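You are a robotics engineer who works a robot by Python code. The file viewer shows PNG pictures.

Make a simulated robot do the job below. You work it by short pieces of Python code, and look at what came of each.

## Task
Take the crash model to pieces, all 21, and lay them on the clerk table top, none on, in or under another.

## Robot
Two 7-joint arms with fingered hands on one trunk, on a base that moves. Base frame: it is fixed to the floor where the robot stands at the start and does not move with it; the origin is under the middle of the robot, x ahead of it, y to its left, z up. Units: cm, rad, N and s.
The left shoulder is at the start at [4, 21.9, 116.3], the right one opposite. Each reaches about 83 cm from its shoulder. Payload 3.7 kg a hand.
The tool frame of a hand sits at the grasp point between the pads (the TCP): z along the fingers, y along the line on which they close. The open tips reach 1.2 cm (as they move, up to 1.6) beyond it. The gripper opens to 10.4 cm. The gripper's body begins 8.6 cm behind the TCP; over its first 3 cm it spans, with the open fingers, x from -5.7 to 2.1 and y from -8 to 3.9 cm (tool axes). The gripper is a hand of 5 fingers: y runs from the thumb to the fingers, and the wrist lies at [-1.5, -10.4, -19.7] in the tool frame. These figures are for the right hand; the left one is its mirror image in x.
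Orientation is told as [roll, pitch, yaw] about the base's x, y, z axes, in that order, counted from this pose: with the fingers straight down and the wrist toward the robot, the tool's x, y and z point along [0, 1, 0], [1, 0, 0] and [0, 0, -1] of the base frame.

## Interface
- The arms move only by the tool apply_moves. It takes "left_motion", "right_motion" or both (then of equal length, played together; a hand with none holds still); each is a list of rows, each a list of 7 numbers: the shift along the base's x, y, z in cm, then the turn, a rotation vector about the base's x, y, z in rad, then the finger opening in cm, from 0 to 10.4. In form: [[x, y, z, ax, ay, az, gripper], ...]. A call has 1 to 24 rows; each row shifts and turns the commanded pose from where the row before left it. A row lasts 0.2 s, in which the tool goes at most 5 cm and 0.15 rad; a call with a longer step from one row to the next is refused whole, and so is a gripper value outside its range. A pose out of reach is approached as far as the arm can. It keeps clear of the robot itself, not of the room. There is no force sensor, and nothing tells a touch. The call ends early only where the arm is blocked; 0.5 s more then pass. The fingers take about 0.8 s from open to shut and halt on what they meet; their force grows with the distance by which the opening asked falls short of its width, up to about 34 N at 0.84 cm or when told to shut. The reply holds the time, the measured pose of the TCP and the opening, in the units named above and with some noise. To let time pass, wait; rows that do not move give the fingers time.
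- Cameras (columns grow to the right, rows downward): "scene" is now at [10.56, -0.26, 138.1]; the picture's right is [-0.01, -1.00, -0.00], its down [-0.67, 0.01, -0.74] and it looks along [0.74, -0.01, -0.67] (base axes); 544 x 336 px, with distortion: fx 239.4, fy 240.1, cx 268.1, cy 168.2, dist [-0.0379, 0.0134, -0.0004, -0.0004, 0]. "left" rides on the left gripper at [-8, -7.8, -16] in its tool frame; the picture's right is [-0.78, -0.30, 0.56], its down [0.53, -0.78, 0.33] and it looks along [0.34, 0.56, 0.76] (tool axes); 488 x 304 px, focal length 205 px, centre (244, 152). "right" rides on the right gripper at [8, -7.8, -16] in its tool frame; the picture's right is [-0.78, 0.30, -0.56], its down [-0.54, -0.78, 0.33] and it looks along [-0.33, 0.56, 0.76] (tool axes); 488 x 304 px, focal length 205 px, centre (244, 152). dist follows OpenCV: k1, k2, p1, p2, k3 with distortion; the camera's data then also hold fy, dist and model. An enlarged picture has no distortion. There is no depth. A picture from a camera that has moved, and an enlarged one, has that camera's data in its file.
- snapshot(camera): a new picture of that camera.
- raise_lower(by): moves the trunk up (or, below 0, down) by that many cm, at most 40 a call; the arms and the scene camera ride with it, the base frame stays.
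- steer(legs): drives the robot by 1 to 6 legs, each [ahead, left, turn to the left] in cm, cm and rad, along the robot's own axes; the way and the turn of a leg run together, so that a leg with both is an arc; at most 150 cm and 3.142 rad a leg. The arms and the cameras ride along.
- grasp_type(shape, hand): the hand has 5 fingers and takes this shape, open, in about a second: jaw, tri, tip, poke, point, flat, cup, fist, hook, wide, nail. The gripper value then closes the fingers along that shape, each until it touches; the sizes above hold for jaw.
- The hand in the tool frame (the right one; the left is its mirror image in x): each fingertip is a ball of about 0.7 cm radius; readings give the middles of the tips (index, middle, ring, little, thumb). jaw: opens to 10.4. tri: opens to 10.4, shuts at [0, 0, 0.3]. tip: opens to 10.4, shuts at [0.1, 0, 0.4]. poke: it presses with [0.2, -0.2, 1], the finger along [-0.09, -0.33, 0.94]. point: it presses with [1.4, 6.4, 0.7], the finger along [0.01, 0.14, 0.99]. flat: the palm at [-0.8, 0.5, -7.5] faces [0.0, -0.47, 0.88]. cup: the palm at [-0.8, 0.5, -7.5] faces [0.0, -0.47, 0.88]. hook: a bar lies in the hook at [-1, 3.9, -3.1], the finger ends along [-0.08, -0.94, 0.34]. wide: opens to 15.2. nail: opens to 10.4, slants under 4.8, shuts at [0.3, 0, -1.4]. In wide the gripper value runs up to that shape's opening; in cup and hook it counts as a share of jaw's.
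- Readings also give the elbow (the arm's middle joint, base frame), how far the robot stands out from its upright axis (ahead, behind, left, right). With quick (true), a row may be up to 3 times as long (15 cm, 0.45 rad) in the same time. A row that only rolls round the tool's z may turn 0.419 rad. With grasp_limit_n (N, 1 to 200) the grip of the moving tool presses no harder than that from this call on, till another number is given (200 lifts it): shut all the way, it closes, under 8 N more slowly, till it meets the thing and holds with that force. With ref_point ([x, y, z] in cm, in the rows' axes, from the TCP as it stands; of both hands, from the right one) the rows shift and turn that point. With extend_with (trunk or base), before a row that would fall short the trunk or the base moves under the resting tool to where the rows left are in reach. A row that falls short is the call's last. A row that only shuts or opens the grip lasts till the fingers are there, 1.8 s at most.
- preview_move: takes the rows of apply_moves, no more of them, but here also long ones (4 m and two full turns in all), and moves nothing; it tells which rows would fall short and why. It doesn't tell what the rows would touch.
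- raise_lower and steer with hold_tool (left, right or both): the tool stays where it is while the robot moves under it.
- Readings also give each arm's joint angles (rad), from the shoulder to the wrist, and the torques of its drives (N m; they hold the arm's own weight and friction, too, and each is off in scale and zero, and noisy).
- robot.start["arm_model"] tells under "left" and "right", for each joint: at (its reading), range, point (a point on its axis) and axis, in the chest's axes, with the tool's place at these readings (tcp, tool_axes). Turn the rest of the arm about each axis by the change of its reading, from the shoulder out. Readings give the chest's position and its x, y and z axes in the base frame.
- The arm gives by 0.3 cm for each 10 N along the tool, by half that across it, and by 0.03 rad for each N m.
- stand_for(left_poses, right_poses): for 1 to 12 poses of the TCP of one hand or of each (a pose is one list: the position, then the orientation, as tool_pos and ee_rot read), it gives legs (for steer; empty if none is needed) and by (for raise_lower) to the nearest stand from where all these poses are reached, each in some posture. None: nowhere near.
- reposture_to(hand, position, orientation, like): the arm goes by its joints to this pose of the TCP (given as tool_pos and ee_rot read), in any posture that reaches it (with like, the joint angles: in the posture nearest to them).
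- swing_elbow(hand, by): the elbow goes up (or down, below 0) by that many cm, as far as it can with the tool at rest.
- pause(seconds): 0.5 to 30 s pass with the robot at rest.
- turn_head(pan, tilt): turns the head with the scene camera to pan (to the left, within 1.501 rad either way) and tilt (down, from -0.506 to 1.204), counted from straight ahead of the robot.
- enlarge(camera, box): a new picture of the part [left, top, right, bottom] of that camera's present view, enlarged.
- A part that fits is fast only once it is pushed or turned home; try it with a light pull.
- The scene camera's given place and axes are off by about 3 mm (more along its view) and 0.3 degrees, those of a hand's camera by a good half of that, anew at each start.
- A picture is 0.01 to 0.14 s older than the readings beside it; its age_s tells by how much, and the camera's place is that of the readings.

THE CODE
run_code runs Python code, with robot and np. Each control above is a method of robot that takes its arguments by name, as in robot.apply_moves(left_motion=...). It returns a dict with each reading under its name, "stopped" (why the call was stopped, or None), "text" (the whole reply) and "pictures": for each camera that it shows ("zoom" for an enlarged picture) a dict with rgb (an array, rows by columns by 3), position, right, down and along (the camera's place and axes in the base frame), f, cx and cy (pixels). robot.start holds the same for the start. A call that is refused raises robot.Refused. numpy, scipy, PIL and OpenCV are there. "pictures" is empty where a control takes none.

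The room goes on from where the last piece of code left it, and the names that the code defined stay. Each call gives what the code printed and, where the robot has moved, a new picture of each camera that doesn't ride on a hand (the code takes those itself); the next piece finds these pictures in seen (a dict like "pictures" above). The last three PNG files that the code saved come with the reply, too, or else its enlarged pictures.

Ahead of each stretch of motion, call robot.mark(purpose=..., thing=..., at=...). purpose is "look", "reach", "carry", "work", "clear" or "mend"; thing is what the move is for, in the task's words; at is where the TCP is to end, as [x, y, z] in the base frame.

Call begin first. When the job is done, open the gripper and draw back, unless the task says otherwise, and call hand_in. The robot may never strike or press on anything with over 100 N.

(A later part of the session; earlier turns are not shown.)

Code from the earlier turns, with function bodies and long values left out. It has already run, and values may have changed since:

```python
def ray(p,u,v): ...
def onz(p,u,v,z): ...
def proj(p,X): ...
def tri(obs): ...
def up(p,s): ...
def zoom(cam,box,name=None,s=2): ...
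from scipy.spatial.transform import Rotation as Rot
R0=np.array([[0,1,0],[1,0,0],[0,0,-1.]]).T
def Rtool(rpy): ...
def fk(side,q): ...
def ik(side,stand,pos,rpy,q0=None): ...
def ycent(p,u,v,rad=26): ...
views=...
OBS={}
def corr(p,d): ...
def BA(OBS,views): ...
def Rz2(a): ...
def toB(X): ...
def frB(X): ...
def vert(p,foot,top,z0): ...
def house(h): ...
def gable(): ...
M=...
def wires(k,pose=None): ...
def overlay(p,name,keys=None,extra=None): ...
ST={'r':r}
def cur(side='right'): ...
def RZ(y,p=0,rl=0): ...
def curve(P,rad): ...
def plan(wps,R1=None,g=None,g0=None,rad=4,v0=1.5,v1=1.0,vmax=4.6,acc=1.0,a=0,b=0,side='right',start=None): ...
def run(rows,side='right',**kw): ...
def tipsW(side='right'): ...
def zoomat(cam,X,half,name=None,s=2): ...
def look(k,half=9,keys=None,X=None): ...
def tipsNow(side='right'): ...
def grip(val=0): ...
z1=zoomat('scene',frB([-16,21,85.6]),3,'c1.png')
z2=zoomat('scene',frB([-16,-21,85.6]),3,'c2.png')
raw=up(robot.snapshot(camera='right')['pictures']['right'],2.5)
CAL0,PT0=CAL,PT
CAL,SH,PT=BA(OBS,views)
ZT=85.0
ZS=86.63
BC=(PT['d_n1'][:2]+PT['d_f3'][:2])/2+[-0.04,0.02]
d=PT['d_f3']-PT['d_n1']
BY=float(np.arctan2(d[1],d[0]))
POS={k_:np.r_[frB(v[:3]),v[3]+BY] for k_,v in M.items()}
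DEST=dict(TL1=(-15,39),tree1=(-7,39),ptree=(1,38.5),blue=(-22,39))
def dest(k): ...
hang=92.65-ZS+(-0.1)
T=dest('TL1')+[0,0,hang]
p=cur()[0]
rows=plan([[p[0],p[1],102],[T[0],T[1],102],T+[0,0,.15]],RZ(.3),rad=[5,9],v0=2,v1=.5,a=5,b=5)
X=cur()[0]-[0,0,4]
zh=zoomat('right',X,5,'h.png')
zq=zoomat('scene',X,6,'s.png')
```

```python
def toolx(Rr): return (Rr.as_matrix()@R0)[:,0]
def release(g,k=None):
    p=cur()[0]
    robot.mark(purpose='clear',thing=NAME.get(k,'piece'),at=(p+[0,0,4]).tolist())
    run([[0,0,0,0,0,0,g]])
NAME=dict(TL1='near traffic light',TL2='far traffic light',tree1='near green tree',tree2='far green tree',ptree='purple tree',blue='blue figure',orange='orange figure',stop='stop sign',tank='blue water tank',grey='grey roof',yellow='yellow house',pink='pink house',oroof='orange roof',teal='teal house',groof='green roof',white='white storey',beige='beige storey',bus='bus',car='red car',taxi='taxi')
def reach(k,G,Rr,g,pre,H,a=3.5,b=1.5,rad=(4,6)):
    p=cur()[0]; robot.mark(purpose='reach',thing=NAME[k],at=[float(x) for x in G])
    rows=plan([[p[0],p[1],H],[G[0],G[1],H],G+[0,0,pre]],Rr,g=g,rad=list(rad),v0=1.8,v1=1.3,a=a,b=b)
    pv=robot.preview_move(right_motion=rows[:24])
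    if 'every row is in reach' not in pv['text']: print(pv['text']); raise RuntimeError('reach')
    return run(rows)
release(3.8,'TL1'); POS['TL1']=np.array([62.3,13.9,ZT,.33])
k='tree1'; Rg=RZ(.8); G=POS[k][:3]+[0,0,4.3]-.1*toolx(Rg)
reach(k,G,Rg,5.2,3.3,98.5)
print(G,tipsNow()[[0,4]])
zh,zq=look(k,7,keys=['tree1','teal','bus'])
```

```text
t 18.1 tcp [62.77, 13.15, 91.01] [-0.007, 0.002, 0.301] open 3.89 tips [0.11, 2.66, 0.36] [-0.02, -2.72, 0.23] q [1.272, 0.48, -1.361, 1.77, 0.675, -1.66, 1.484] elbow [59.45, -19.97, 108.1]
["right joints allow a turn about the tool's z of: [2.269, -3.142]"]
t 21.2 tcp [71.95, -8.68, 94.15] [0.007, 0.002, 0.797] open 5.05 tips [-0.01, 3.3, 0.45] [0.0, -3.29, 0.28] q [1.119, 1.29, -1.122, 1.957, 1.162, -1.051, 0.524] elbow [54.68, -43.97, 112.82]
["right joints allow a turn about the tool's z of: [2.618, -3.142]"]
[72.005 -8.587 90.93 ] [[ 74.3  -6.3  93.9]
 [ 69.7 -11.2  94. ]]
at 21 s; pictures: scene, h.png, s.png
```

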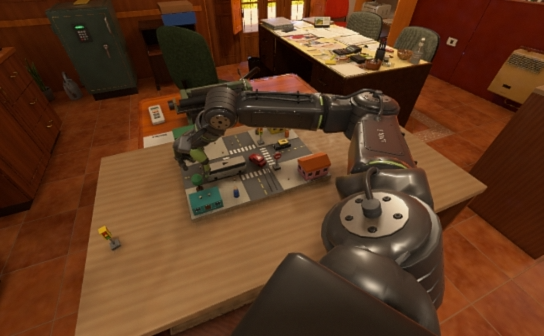

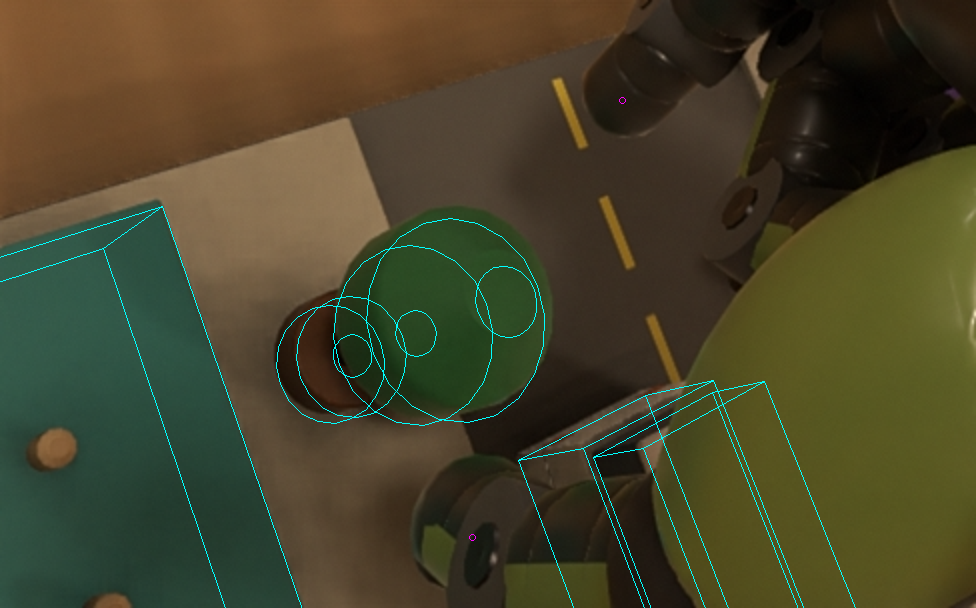

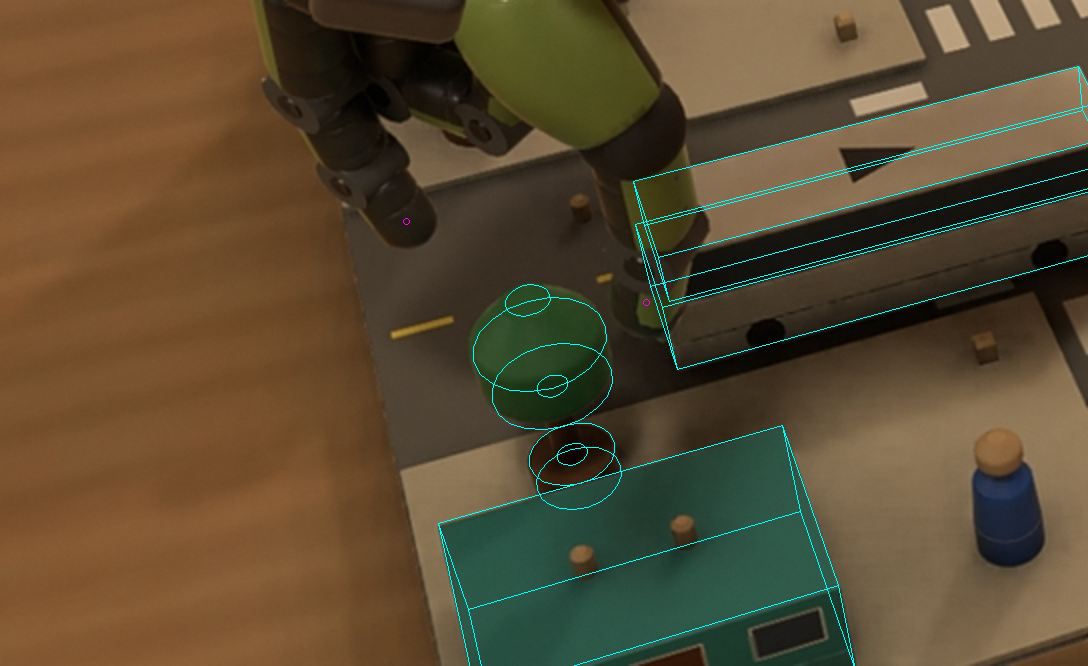

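```python
def tooly(Rr): return (Rr.as_matrix()@R0)[:,1]
HELD={}
def take(k,G,F=8,lift=(.3,.5,.7)):
    robot.mark(purpose='reach',thing=NAME[k],at=[float(x) for x in G])
    r=run(plan([G],v0=1.3,v1=.7)+grip(0),grasp_limit_n=F)
    p,Rr,_=cur(); HELD[k]=(POS[k][:3]-p,Rr,POS[k][3])
    robot.mark(purpose='work',thing=NAME[k],at=(G+[0,0,sum(lift)]).tolist())
    return run([[0,0,d,0,0,0,0] for d in lift])
def heldpose(k):
    off,Rg_,a=HELD[k]; p,Rr,_=cur(); dR=Rr*Rg_.inv()
    return np.r_[p+dR.apply(off),a+dR.as_rotvec()[2]]
G=POS[k][:3]+[0,0,4.35]-.05*toolx(Rg)+.15*tooly(Rg)
take(k,G,8); POS[k]=heldpose(k)
zh,zq=look(k,7,keys=['tree1','teal'])
```

```text
t 24.1 tcp [72.01, -8.48, 91.27] [0.007, 0.002, 0.797] open 2.17 tips [0.01, 1.78, 0.39] [-0.03, -2.31, 0.35] q [1.058, 1.278, -1.147, 1.941, 1.1, -0.981, 0.546] elbow [54.58, -44.08, 112.34]
["right joints allow a turn about the tool's z of: [2.618, -3.142]"]
t 25.1 tcp [72.16, -8.48, 92.52] [0.007, 0.002, 0.797] open 2.23 tips [0.01, 1.78, 0.39] [0.1, -2.31, 0.26] q [1.129, 1.285, -1.185, 1.943, 1.134, -1.002, 0.539] elbow [54.52, -43.84, 112.53]
["right joints allow a turn about the tool's z of: [2.618, -3.142]"]
at 25 s; pictures: scene, h.png, s.png
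```

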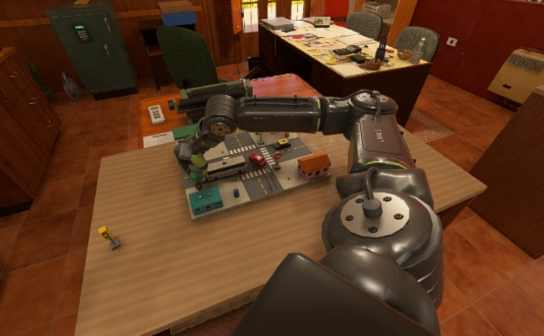

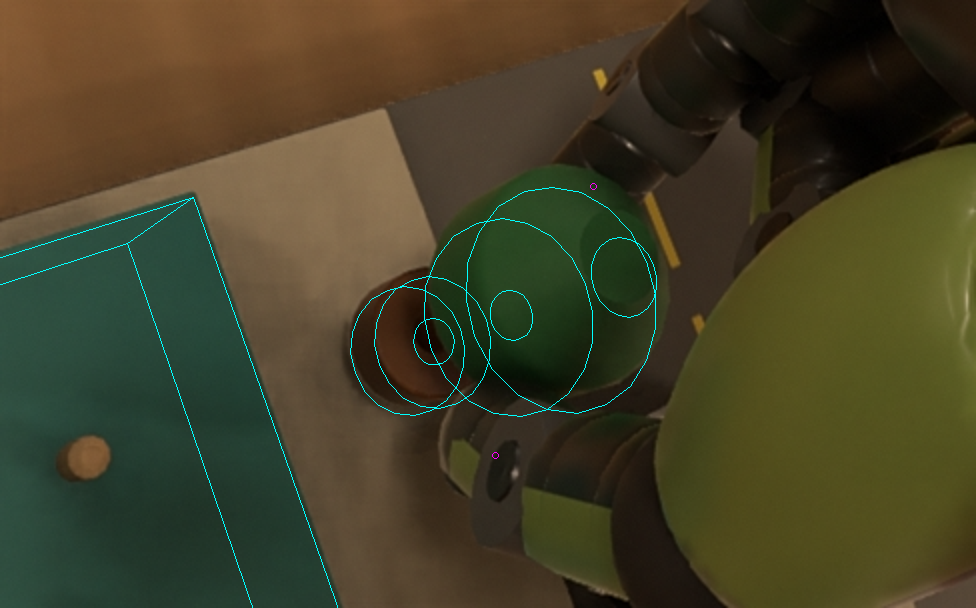

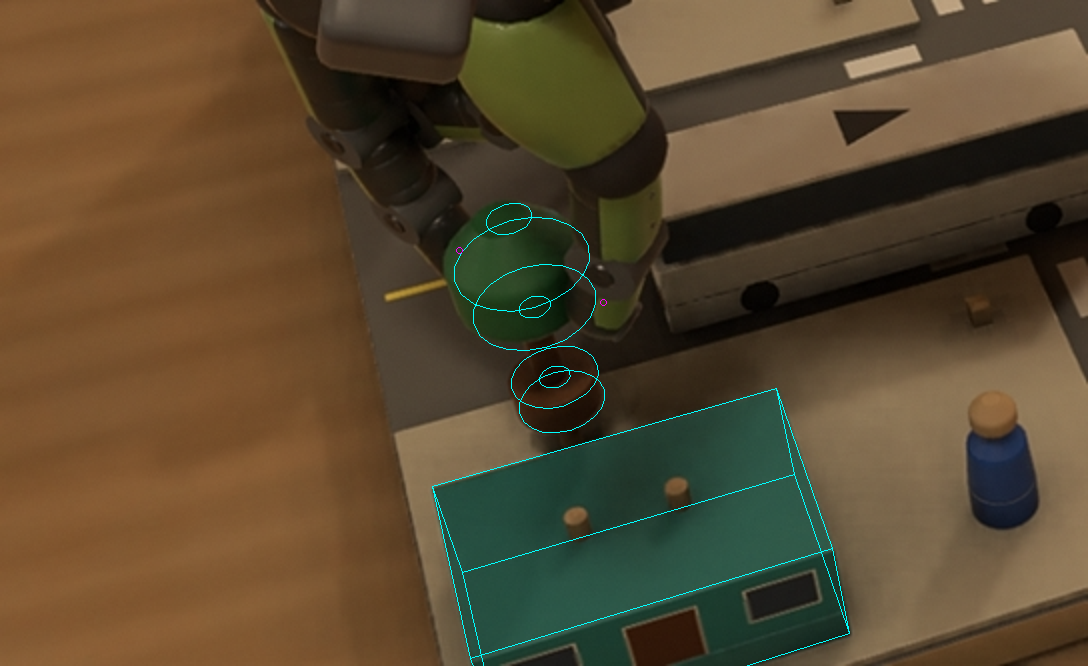

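```python
def put(k,H,Rr=None,dz=0.05,rad=(4,7),a=2,b=3,via=None):
    off,Rg_,a0=HELD[k]; p,Rc,_=cur(); Rr=Rc if Rr is None else Rr
    T=dest(k)-(Rr*Rg_.inv()).apply(off)+[0,0,dz]
    robot.mark(purpose='carry',thing=NAME[k],at=[float(x) for x in T])
    wp=[[p[0],p[1],H]]+([list(v) for v in via] if via else [])+[[T[0],T[1],H],T]
    rr=[rad[0]]+[8]*(len(via) if via else 0)+[rad[1]]
    rows=plan(wp,Rr,rad=rr,v0=1.8,v1=.45,a=a,b=b)
    pv=robot.preview_move(right_motion=rows[:24])
    if 'every row is in reach' not in pv['text']: print(pv['text']); raise RuntimeError('reach')
    run(rows); POS[k]=heldpose(k); print(k,'bottom over table',round(POS[k][2]-ZT,2))
    return POS[k][2]-ZT
gap=put('tree1',95,RZ(.5),dz=0,rad=(2,5))
zh,zq=look(k,7,keys=['tree1','TL1'])
```

```text
t 27.6 tcp [70.91, 13.64, 89.61] [-0.004, -0.003, 0.504] open 2.24 tips [0.01, 1.78, 0.39] [0.04, -2.23, 0.22] q [1.248, 0.541, -1.309, 1.529, 0.717, -1.33, 1.094] elbow [59.71, -22.04, 108.21]
["right joints allow a turn about the tool's z of: [1.571, -1.92]"]
tree1 bottom over table -0.03
at 28 s; pictures: scene, h.png, s.png
```

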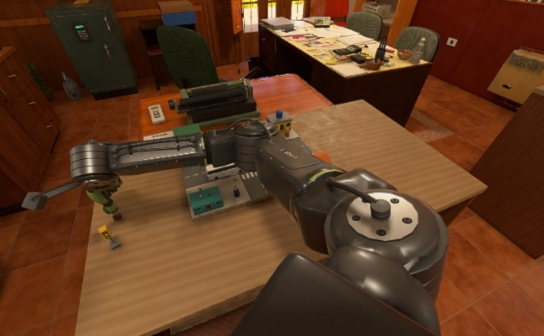

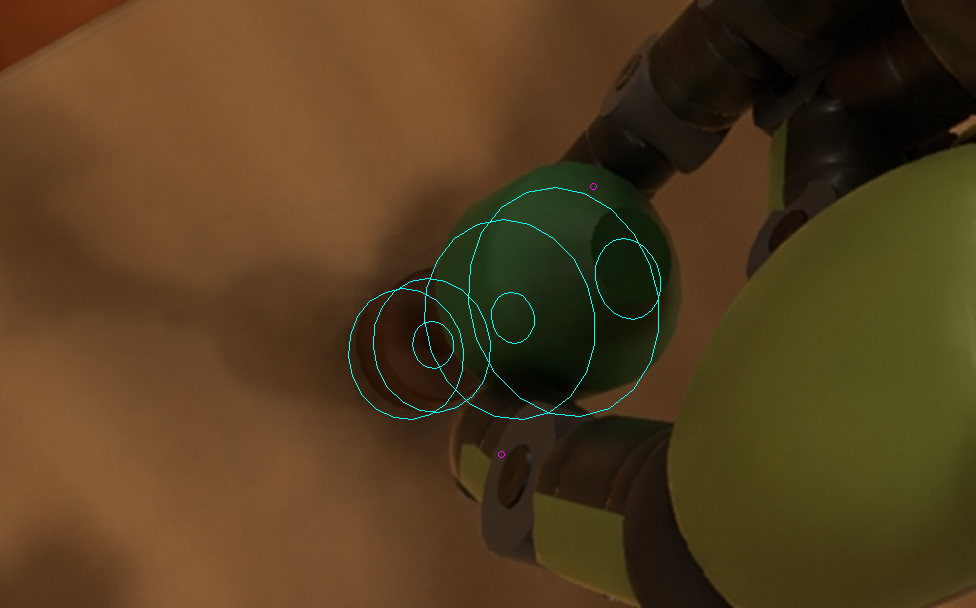

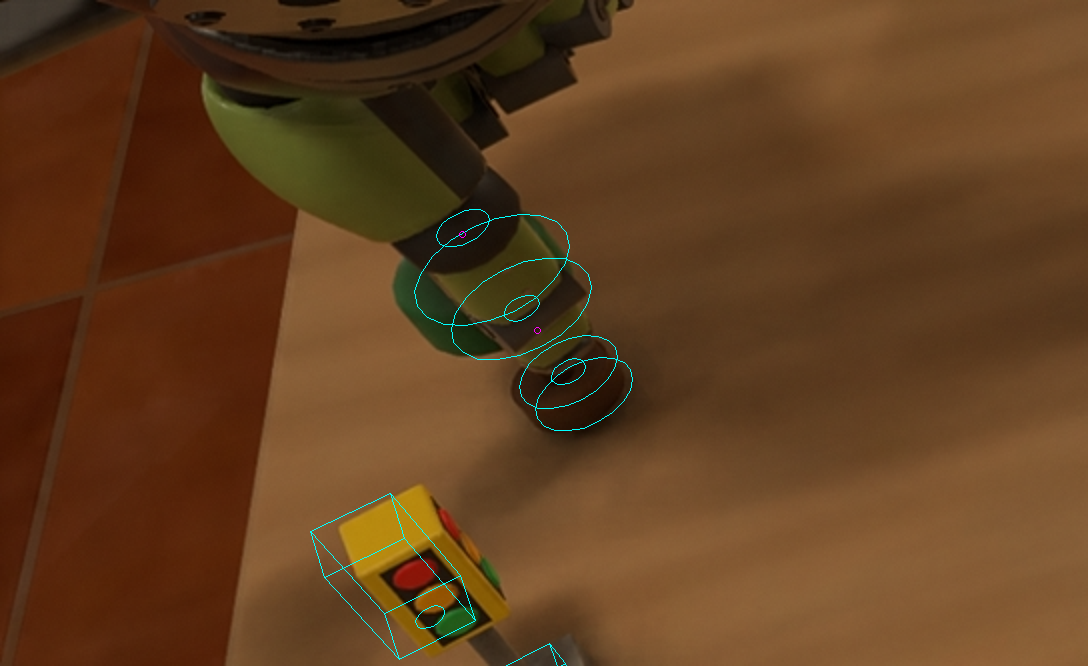

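```python
release(5.0,'tree1'); POS['tree1'][2]=ZT
k='blue'; Rg=RZ(.1); G=POS[k][:3]+[0,0,2.0]-.05*toolx(Rg)+.1*tooly(Rg)
reach(k,G,Rg,3.6,3.2,96,rad=(3,6))
print(G,tipsNow()[[0,4]])
zh,zq=look(k,6,keys=['blue','teal'])
```

```text
t 29.9 tcp [70.95, 13.57, 89.67] [-0.004, -0.003, 0.504] open 5.06 tips [-0.01, 3.21, 0.36] [0.01, -3.34, 0.36] q [1.248, 0.543, -1.307, 1.531, 0.717, -1.33, 1.094] elbow [59.72, -22.13, 107.88]
["right joints allow a turn about the tool's z of: [1.745, -1.92]"]
t 32.8 tcp [66.78, -17.8, 91.79] [0.002, 0.002, 0.1] open 3.73 tips [-0.06, 2.52, 0.41] [0.07, -2.59, 0.33] q [0.998, 1.497, -1.176, 2.323, 0.777, -1.347, 1.447] elbow [50.37, -49.07, 114.74]
["right joints allow a turn about the tool's z of: [1.571, -4.189]"]
[ 66.722 -17.741  88.63 ] [[ 69.2 -17.6  91.5]
 [ 64.1 -18.1  91.6]]
at 33 s; pictures: scene, h.png, s.png
```

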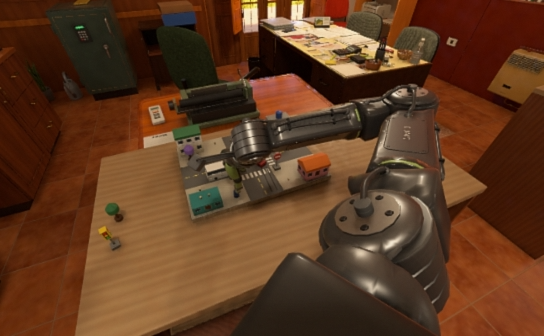

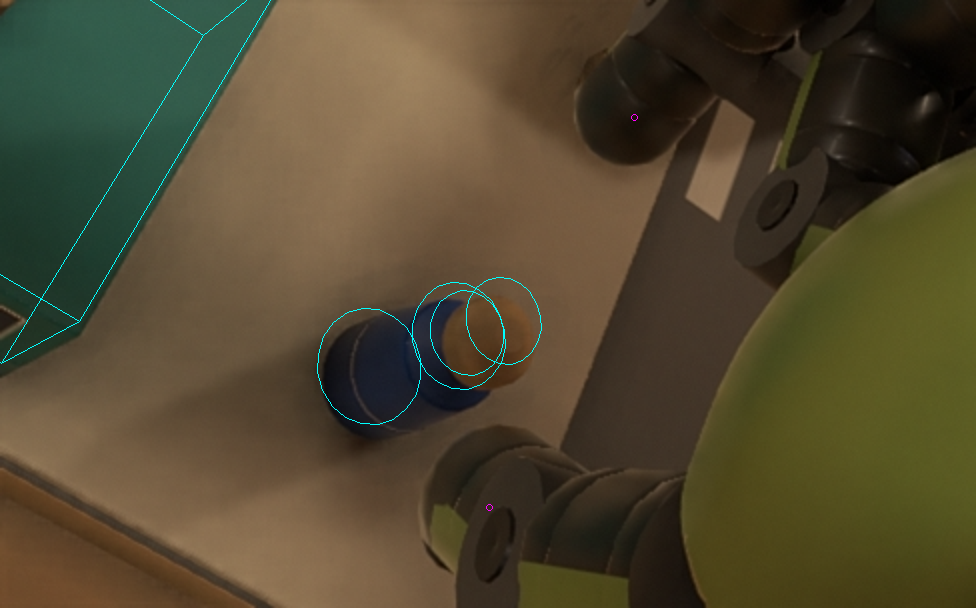

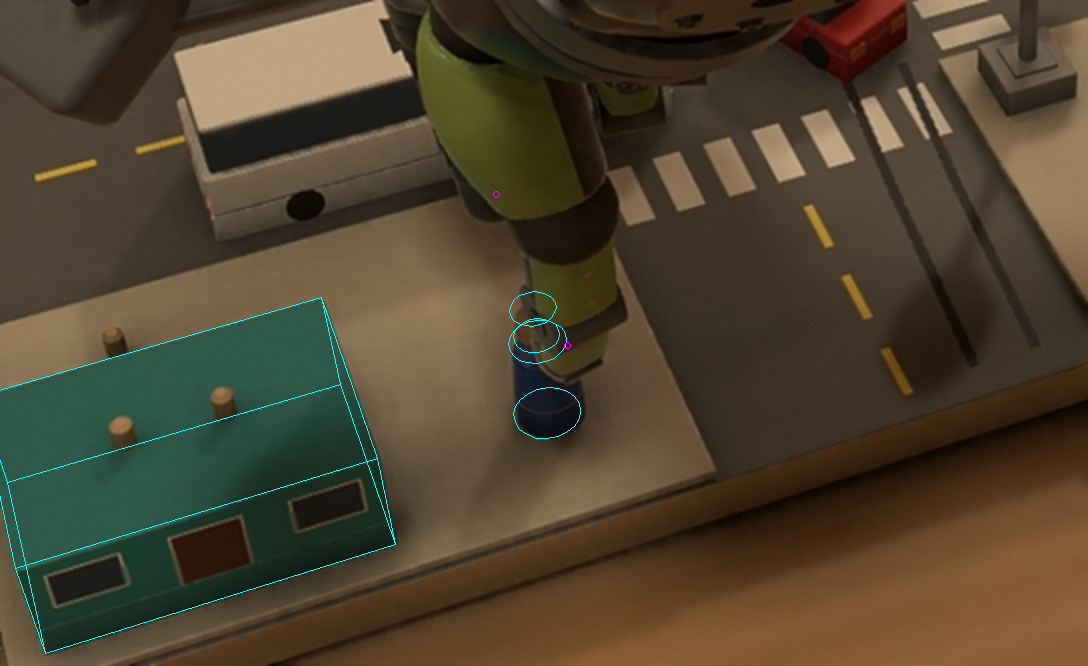

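```python
a1=onz(zh,486,343,ZS+3.1); a2=onz(zh,373,380,ZS); print(a1,a2,POS[k])
POS[k][:2]=(a1[:2]+a2[:2])/2
G=POS[k][:3]+[0,0,1.95]-.03*toolx(Rg)+.15*tooly(Rg)
take(k,G,7); POS[k]=heldpose(k)
zh,zq=look(k,6,keys=['blue','teal'])
```

```text
[ 66.471 -17.822  89.73 ] [ 66.475 -17.829  86.63 ] [ 66.617 -17.701  86.63    0.05 ]
t 36.4 tcp [66.5, -17.83, 88.55] [0.001, 0.003, 0.098] open 1.15 tips [0.11, 1.01, 0.38] [-0.06, -1.58, 0.24] q [0.927, 1.475, -1.223, 2.304, 0.67, -1.297, 1.506] elbow [51.0, -48.46, 114.47]
["right joints allow a turn about the tool's z of: [1.571, -4.189]"]
t 37.4 tcp [66.51, -17.76, 90.13] [0.003, 0.0, 0.098] open 1.18 tips [0.1, 0.91, 0.4] [-0.06, -1.58, 0.24] q [0.953, 1.487, -1.197, 2.321, 0.716, -1.323, 1.484] elbow [50.8, -48.72, 114.54]
["right joints allow a turn about the tool's z of: [1.571, -4.189]"]
at 37 s; pictures: scene, h.png, s.png
```

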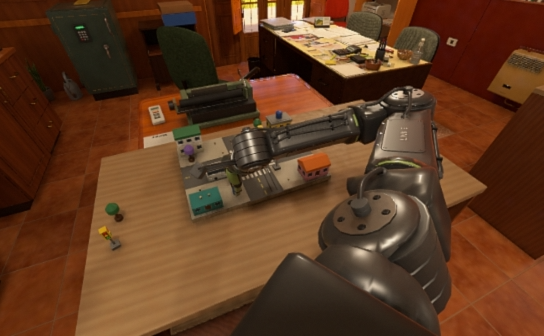

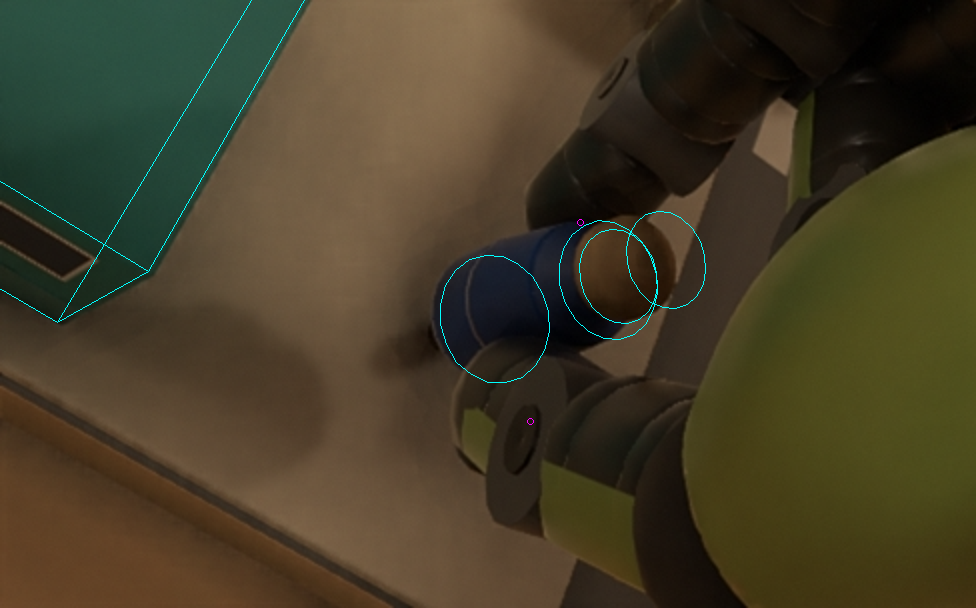

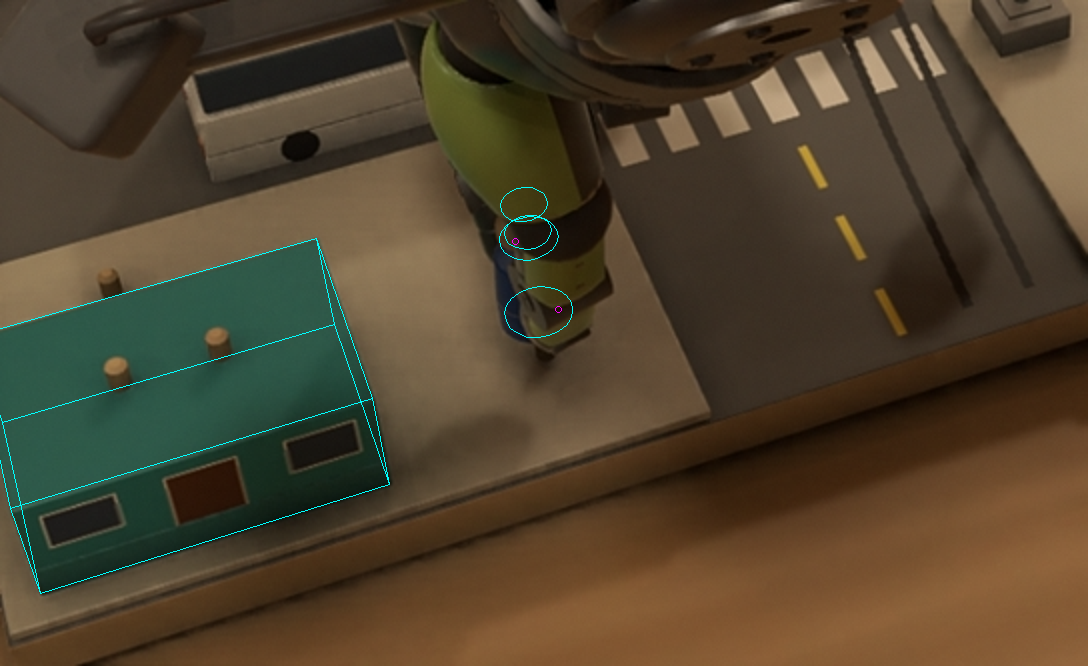

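```python
DEST['blue']=(-24.5,38)
gap=put('blue',94.5,RZ(.5),dz=0,rad=(2.5,6))
zh,zq=look(k,6,keys=['blue'])
```

```text
t 41.2 tcp [53.53, 11.38, 86.94] [-0.001, -0.002, 0.504] open 1.18 tips [0.11, 1.07, 0.38] [-0.01, -1.52, 0.23] q [1.143, 0.489, -1.438, 2.042, 0.548, -1.679, 1.546] elbow [58.37, -20.68, 104.57]
["right joints allow a turn about the tool's z of: [1.571, -4.189]"]
blue bottom over table 0.02
at 41 s; pictures: scene, h.png, s.png
```

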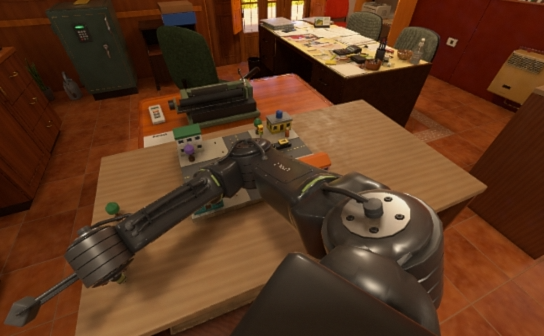

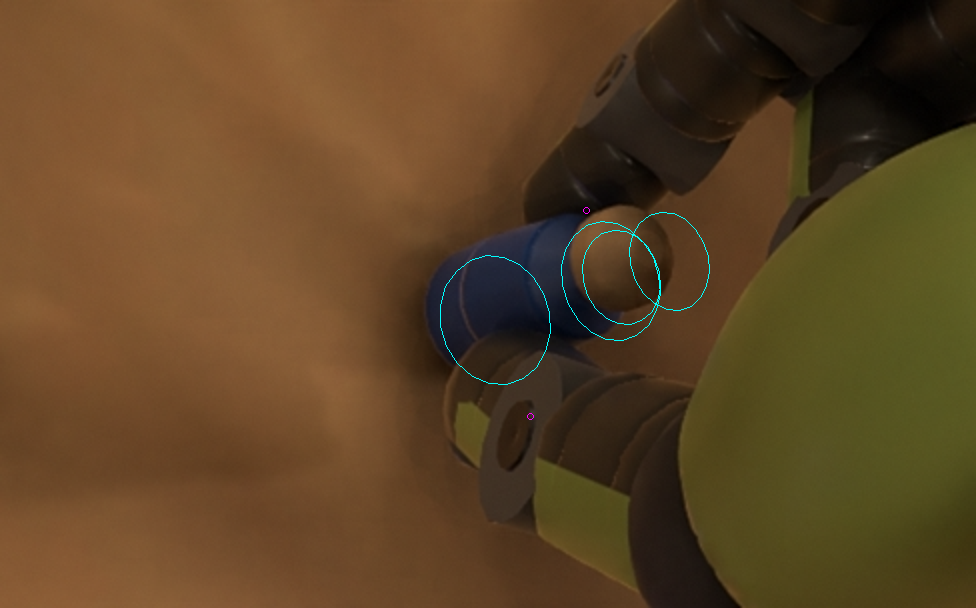

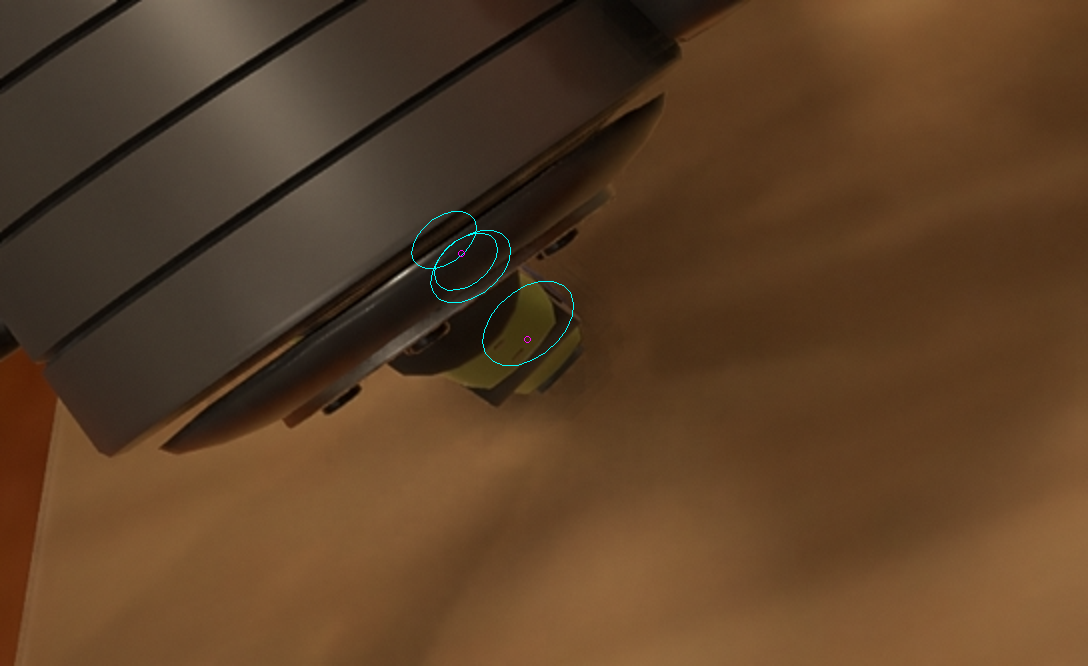

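```python
release(3.6,'blue'); POS['blue'][2]=ZT
k='stop'; Rg=RZ(BY); G=POS[k][:3]+[0,0,5.25]-.05*toolx(Rg)+.15*tooly(Rg)
reach(k,G,Rg,3.2,2.8,97.5,rad=(5,4))
print(G,tipsNow()[[0,4]])
zh,zq=look(k,6,keys=['stop','car'])
```

```text
t 42.7 tcp [53.52, 11.39, 86.92] [-0.001, -0.002, 0.504] open 3.84 tips [0.01, 2.48, 0.39] [-0.05, -2.63, 0.3] q [1.143, 0.489, -1.438, 2.042, 0.548, -1.679, 1.546] elbow [58.37, -20.68, 104.57]
["right joints allow a turn about the tool's z of: [1.571, -4.189]"]
t 46.9 tcp [73.52, -32.21, 94.84] [0.002, 0.007, 0.053] open 3.29 tips [0.04, 2.34, 0.33] [-0.02, -2.45, 0.3] q [1.269, 1.838, -1.389, 2.056, 1.07, -1.016, 0.967] elbow [41.85, -54.2, 118.46]
["right joints allow a turn about the tool's z of: [2.269, -3.491]"]
[ 73.553 -32.366  91.88 ] [[ 75.8 -32.2  94.3]
 [ 71.1 -32.4  94.4]]
at 47 s; pictures: scene, h.png, s.png
```

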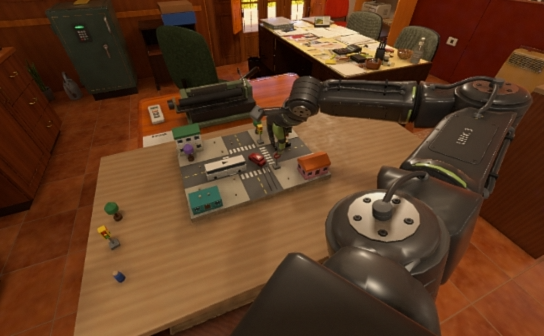

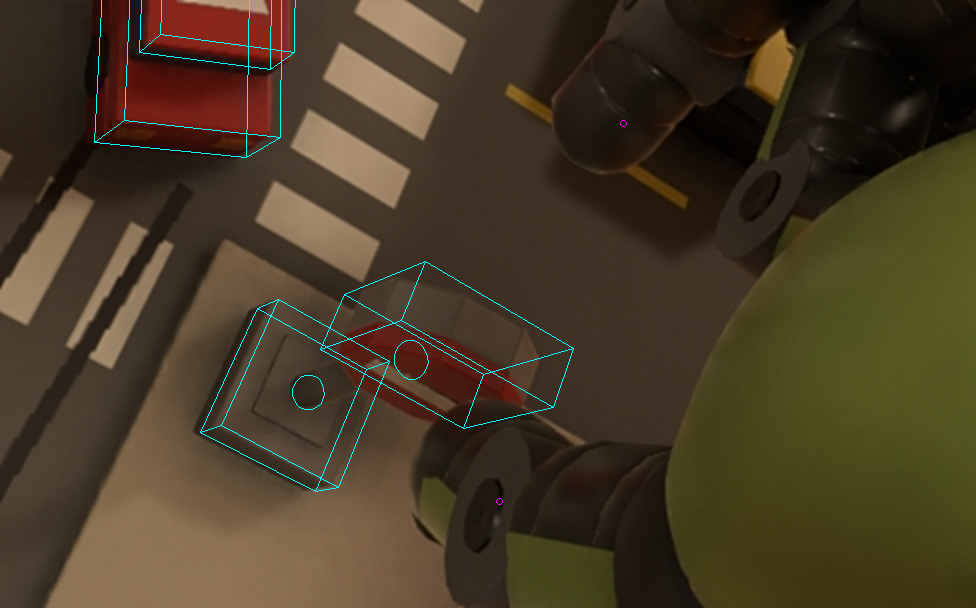

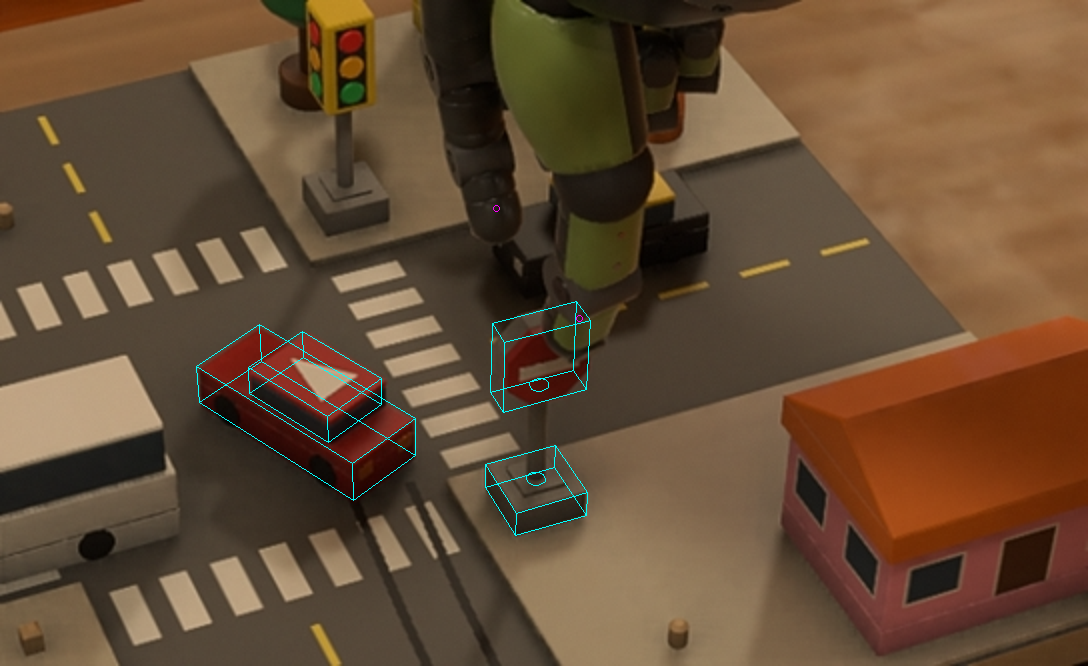

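```python
def sdist(k,P,pose=None):
    x,y,z,a=POS[k] if pose is None else pose; P=np.atleast_2d(P); q=np.c_[(P[:,:2]-[x,y])@Rz2(a),P[:,2]-z]; D=np.full(len(P),1e9)
    for s in M[k][4]:
        dz=np.maximum(np.maximum(s[3]-q[:,2],q[:,2]-s[4]),0)
        if s[0]=='box':
            hx=s[1]/2 if s[1]>.1 else 1.4
            dh=np.hypot(np.maximum(abs(q[:,0]-s[5])-hx,0),np.maximum(abs(q[:,1]-s[6])-s[2]/2,0))
        else: dh=np.maximum(np.hypot(q[:,0],q[:,1])-max(s[1],s[2]),0)
        D=np.minimum(D,np.hypot(dh,dz))
    return D
def handpts(g,shape):
    h=g/2+.7; P=[[0,h,.35,.75],[0,h+.9,-1.3,.95],[0.1,h*.7+2.4,-3.8,1.05],[0,-h,.3,.85],[0,-h-.8,-1.5,1.15],[0,-h*.6-2.2,-5,1.6]]
    if shape=='tip': P+=[[x,y,z,.95] for x in (-1.2,-2.9,-4.6) for y,z in ((-.5,-4.7),(1.5,-3.7),(3.6,-4.0))]
    else:
        P+=[[-1.3,h,.35,.75],[-1.3,h+.9,-1.3,.95],[-1.3,h*.7+2.4,-3.8,1.05]]+[[x,y,z,.95] for x in (-2.9,-4.6) for y,z in ((-.5,-4.7),(1.5,-3.7),(3.6,-4.0))]
    return np.array(P)
def clearance(rows,held=None,skip=(),skipends=1.5):
    p,Rr,_=cur(); out={}; g=ST['gright']; shape=ST['r']['right_shape']; p_start=p.copy()
    for row in rows:
        for f in range(3):
            p=p+np.array(row[:3])/3; Rr=Rot.from_rotvec(np.array(row[3:6])/3)*Rr
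            Hp=handpts(max(row[6],ST['r']['right_opening']) if held else row[6],shape); W=p+Hp[:,:3]@(Rr.as_matrix()@R0).T; rad=Hp[:,3]
            if held and np.linalg.norm(p-p_start)>skipends:
                off,Rg_,a=HELD[held]; dR=Rr*Rg_.inv(); pts_=np.vstack(wires(held,np.r_[p+dR.apply(off),a+dR.as_rotvec()[2]]))
                W=np.vstack([W,pts_]); rad=np.r_[rad,np.zeros(len(pts_))]
            for o in M:
                if o==held or o in skip: continue
                out[o]=min(out.get(o,99),float((sdist(o,W)-rad).min()))
    return {o:round(v,1) for o,v in out.items() if v<2.0}
def reach(k,G,Rr,g,pre,H,a=3.5,b=1.5,rad=(4,6),go=True,minc=.25,skip=()):
    p=cur()[0]; robot.mark(purpose='reach',thing=NAME[k],at=[float(x) for x in G])
    rows=plan([[p[0],p[1],H],[G[0],G[1],H],G+[0,0,pre]],Rr,g=g,rad=list(rad),v0=1.8,v1=1.3,a=a,b=b)
    c=clearance(rows,skip=skip); print('rows',len(rows),'near',c)
    pv=robot.preview_move(right_motion=rows[:24])
    if 'every row is in reach' not in pv['text']: print(pv['text']); raise RuntimeError('reach')
    if c and min(c.values())<minc: raise RuntimeError('clearance')
    if go: return run(rows)
def put(k,H,Rr=None,dz=0.0,rad=(4,7),a=2,b=3,via=None,go=True,minc=.6,skip=()):
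    off,Rg_,a0=HELD[k]; p,Rc,_=cur(); Rr=Rc if Rr is None else Rr
    T=dest(k)-(Rr*Rg_.inv()).apply(off)+[0,0,dz]
    robot.mark(purpose='carry',thing=NAME[k],at=[float(x) for x in T])
    wp=[[p[0],p[1],H]]+([list(v) for v in via] if via else [])+[[T[0],T[1],H],T]
    rr=[rad[0]]+[8]*(len(via) if via else 0)+[rad[1]]
    rows=plan(wp,Rr,rad=rr,v0=1.8,v1=.45,a=a,b=b)
    c=clearance(rows,k,skip=skip); print('rows',len(rows),'near',c)
    pv=robot.preview_move(right_motion=rows[:24])
    if 'every row is in reach' not in pv['text']: print(pv['text']); raise RuntimeError('reach')
    if c and min(c.values())<minc: raise RuntimeError('clearance')
    if not go: return
    run(rows); POS[k]=heldpose(k); print(k,'bottom over table',round(POS[k][2]-ZT,2))
    return POS[k][2]-ZT
G=POS[k][:3]+[0,0,5.2]-.03*toolx(Rg)+.15*tooly(Rg)
take(k,G,7); POS[k]=heldpose(k)
zh,zq=look(k,6,keys=['stop','car'])
DEST.update(stop=(-22,-39.5),TL2=(-14,-39.5),tree2=(-6,-39),tank=(2,-38),orange=(-29,-39.5))
put('stop',100.5,RZ(-.3),go=False)
```

```text
t 49.8 tcp [73.48, -32.45, 91.71] [0.002, 0.007, 0.053] open 0.52 tips [0.06, 0.93, 0.34] [0.06, -1.01, 0.32] q [1.227, 1.824, -1.456, 2.044, 0.991, -0.93, 1.031] elbow [42.17, -54.09, 118.4]
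["right joints allow a turn about the tool's z of: [2.269, -3.491]"]
t 50.9 tcp [73.47, -32.5, 93.27] [0.002, 0.007, 0.053] open 0.68 tips [0.06, 0.93, 0.34] [0.06, -1.01, 0.32] q [1.239, 1.834, -1.415, 2.049, 1.033, -0.967, 0.997] elbow [42.07, -54.09, 118.69]
["right joints allow a turn about the tool's z of: [2.269, -3.491]"]
rows 14 near {}
at 51 s; pictures: scene, h.png, s.png
```

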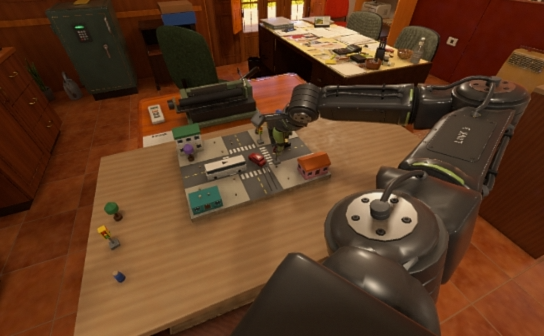

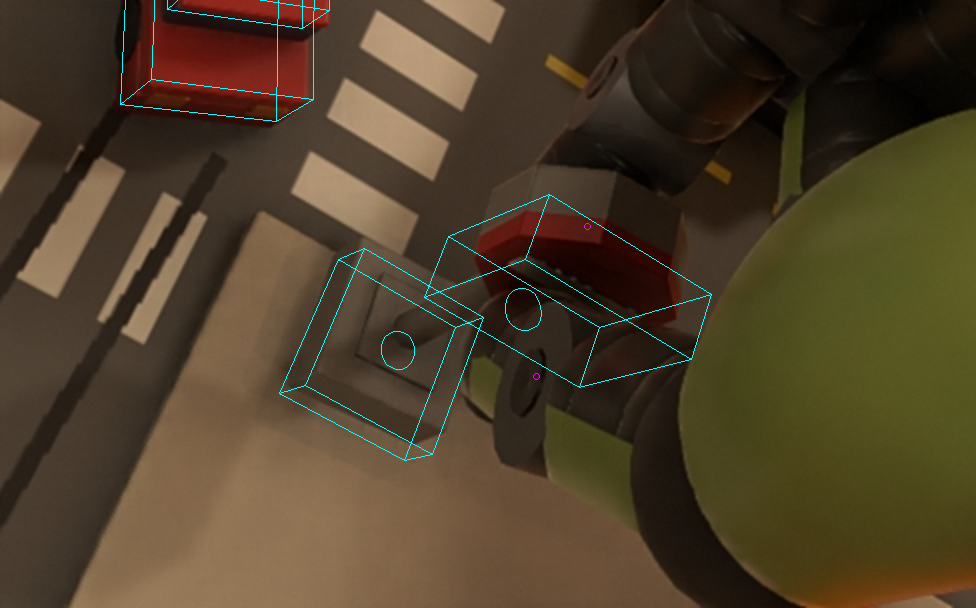

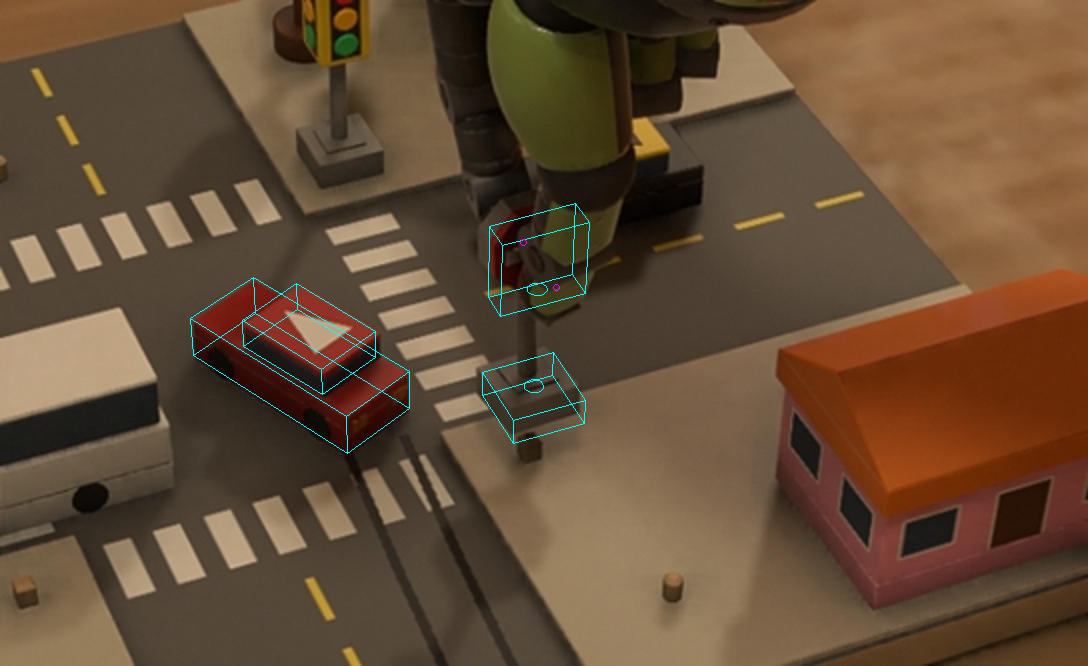

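```python
gap=put('stop',100.3,RZ(-.3),dz=0.05)
zh,zq=look(k,6,keys=['stop'])
```

```text
rows 14 near {}
t 54.7 tcp [59.73, -65.92, 90.01] [-0.003, 0.001, -0.308] open 0.68 tips [0.06, 0.93, 0.34] [0.06, -1.01, 0.32] q [1.585, 2.494, -1.754, 1.677, 1.445, -0.756, 0.15] elbow [21.52, -56.23, 115.2]
["right joints allow a turn about the tool's z of: [3.142, -2.094]"]
stop bottom over table -0.07
at 55 s; pictures: scene, h.png, s.png
```

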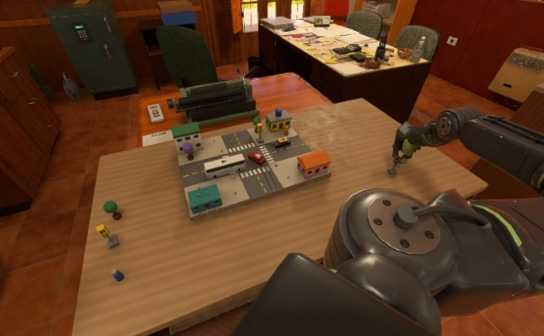

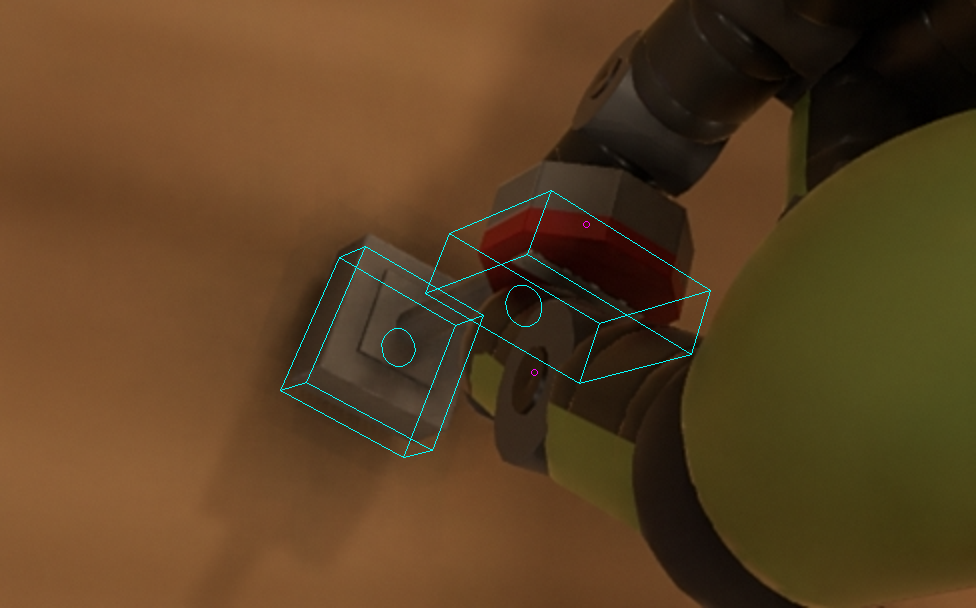

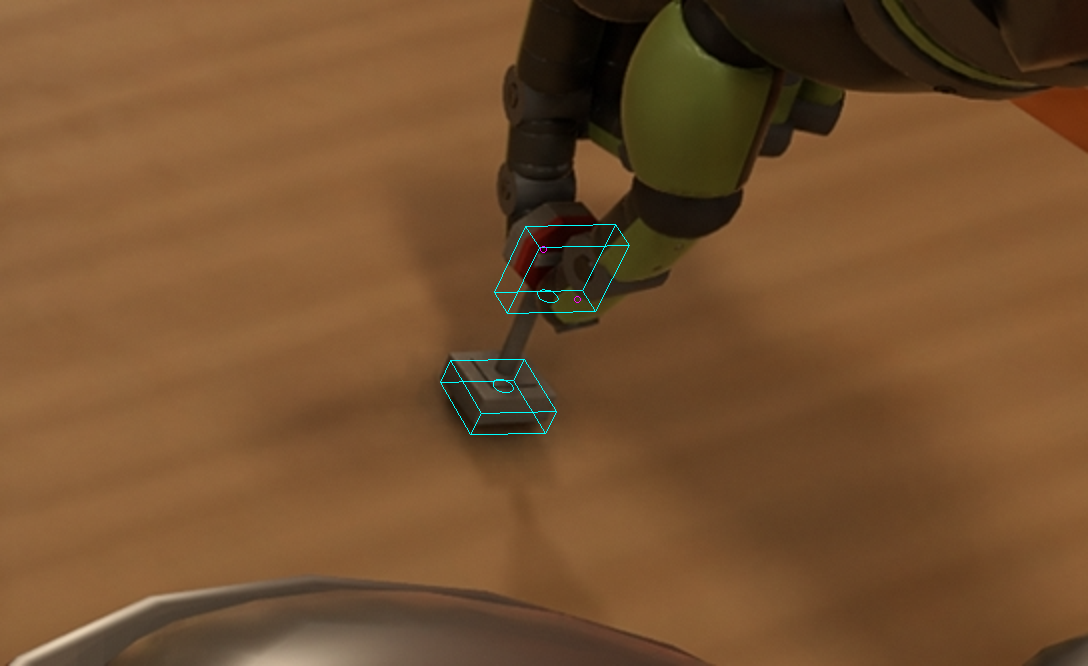

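```python
release(3.4,'stop'); POS['stop'][2]=ZT
k='TL2'; Rg=RZ(BY); G=POS[k][:3]+[0,0,6.15]-.03*toolx(Rg)+.05*tooly(Rg)
reach(k,G,Rg,3.4,2.7,98,rad=(4,3),skip=('stop',))
print(G,tipsNow()[[0,4]])
zh,zq=look(k,6,keys=['TL2','tree2'])
```

```text
t 56.2 tcp [59.76, -65.89, 89.94] [-0.003, 0.001, -0.308] open 3.58 tips [0.04, 2.44, 0.38] [0.04, -2.43, 0.31] q [1.585, 2.491, -1.756, 1.676, 1.445, -0.754, 0.15] elbow [21.52, -56.23, 115.2]
["right joints allow a turn about the tool's z of: [3.142, -2.094]"]
rows 14 near {'TL2': 1.4}
t 60.1 tcp [87.29, -31.5, 95.6] [-0.002, -0.005, 0.05] open 3.56 tips [0.04, 2.44, 0.38] [0.04, -2.43, 0.31] q [1.274, 1.473, -1.274, 1.466, 1.159, -1.025, 0.658] elbow [51.19, -48.32, 115.8]
["right joints allow a turn about the tool's z of: [1.92, -1.396]"]
[ 87.115 -31.643  92.78 ] [[ 89.6 -31.4  95.2]
 [ 84.7 -31.7  95.3]]
at 60 s; pictures: scene, h.png, s.png
```

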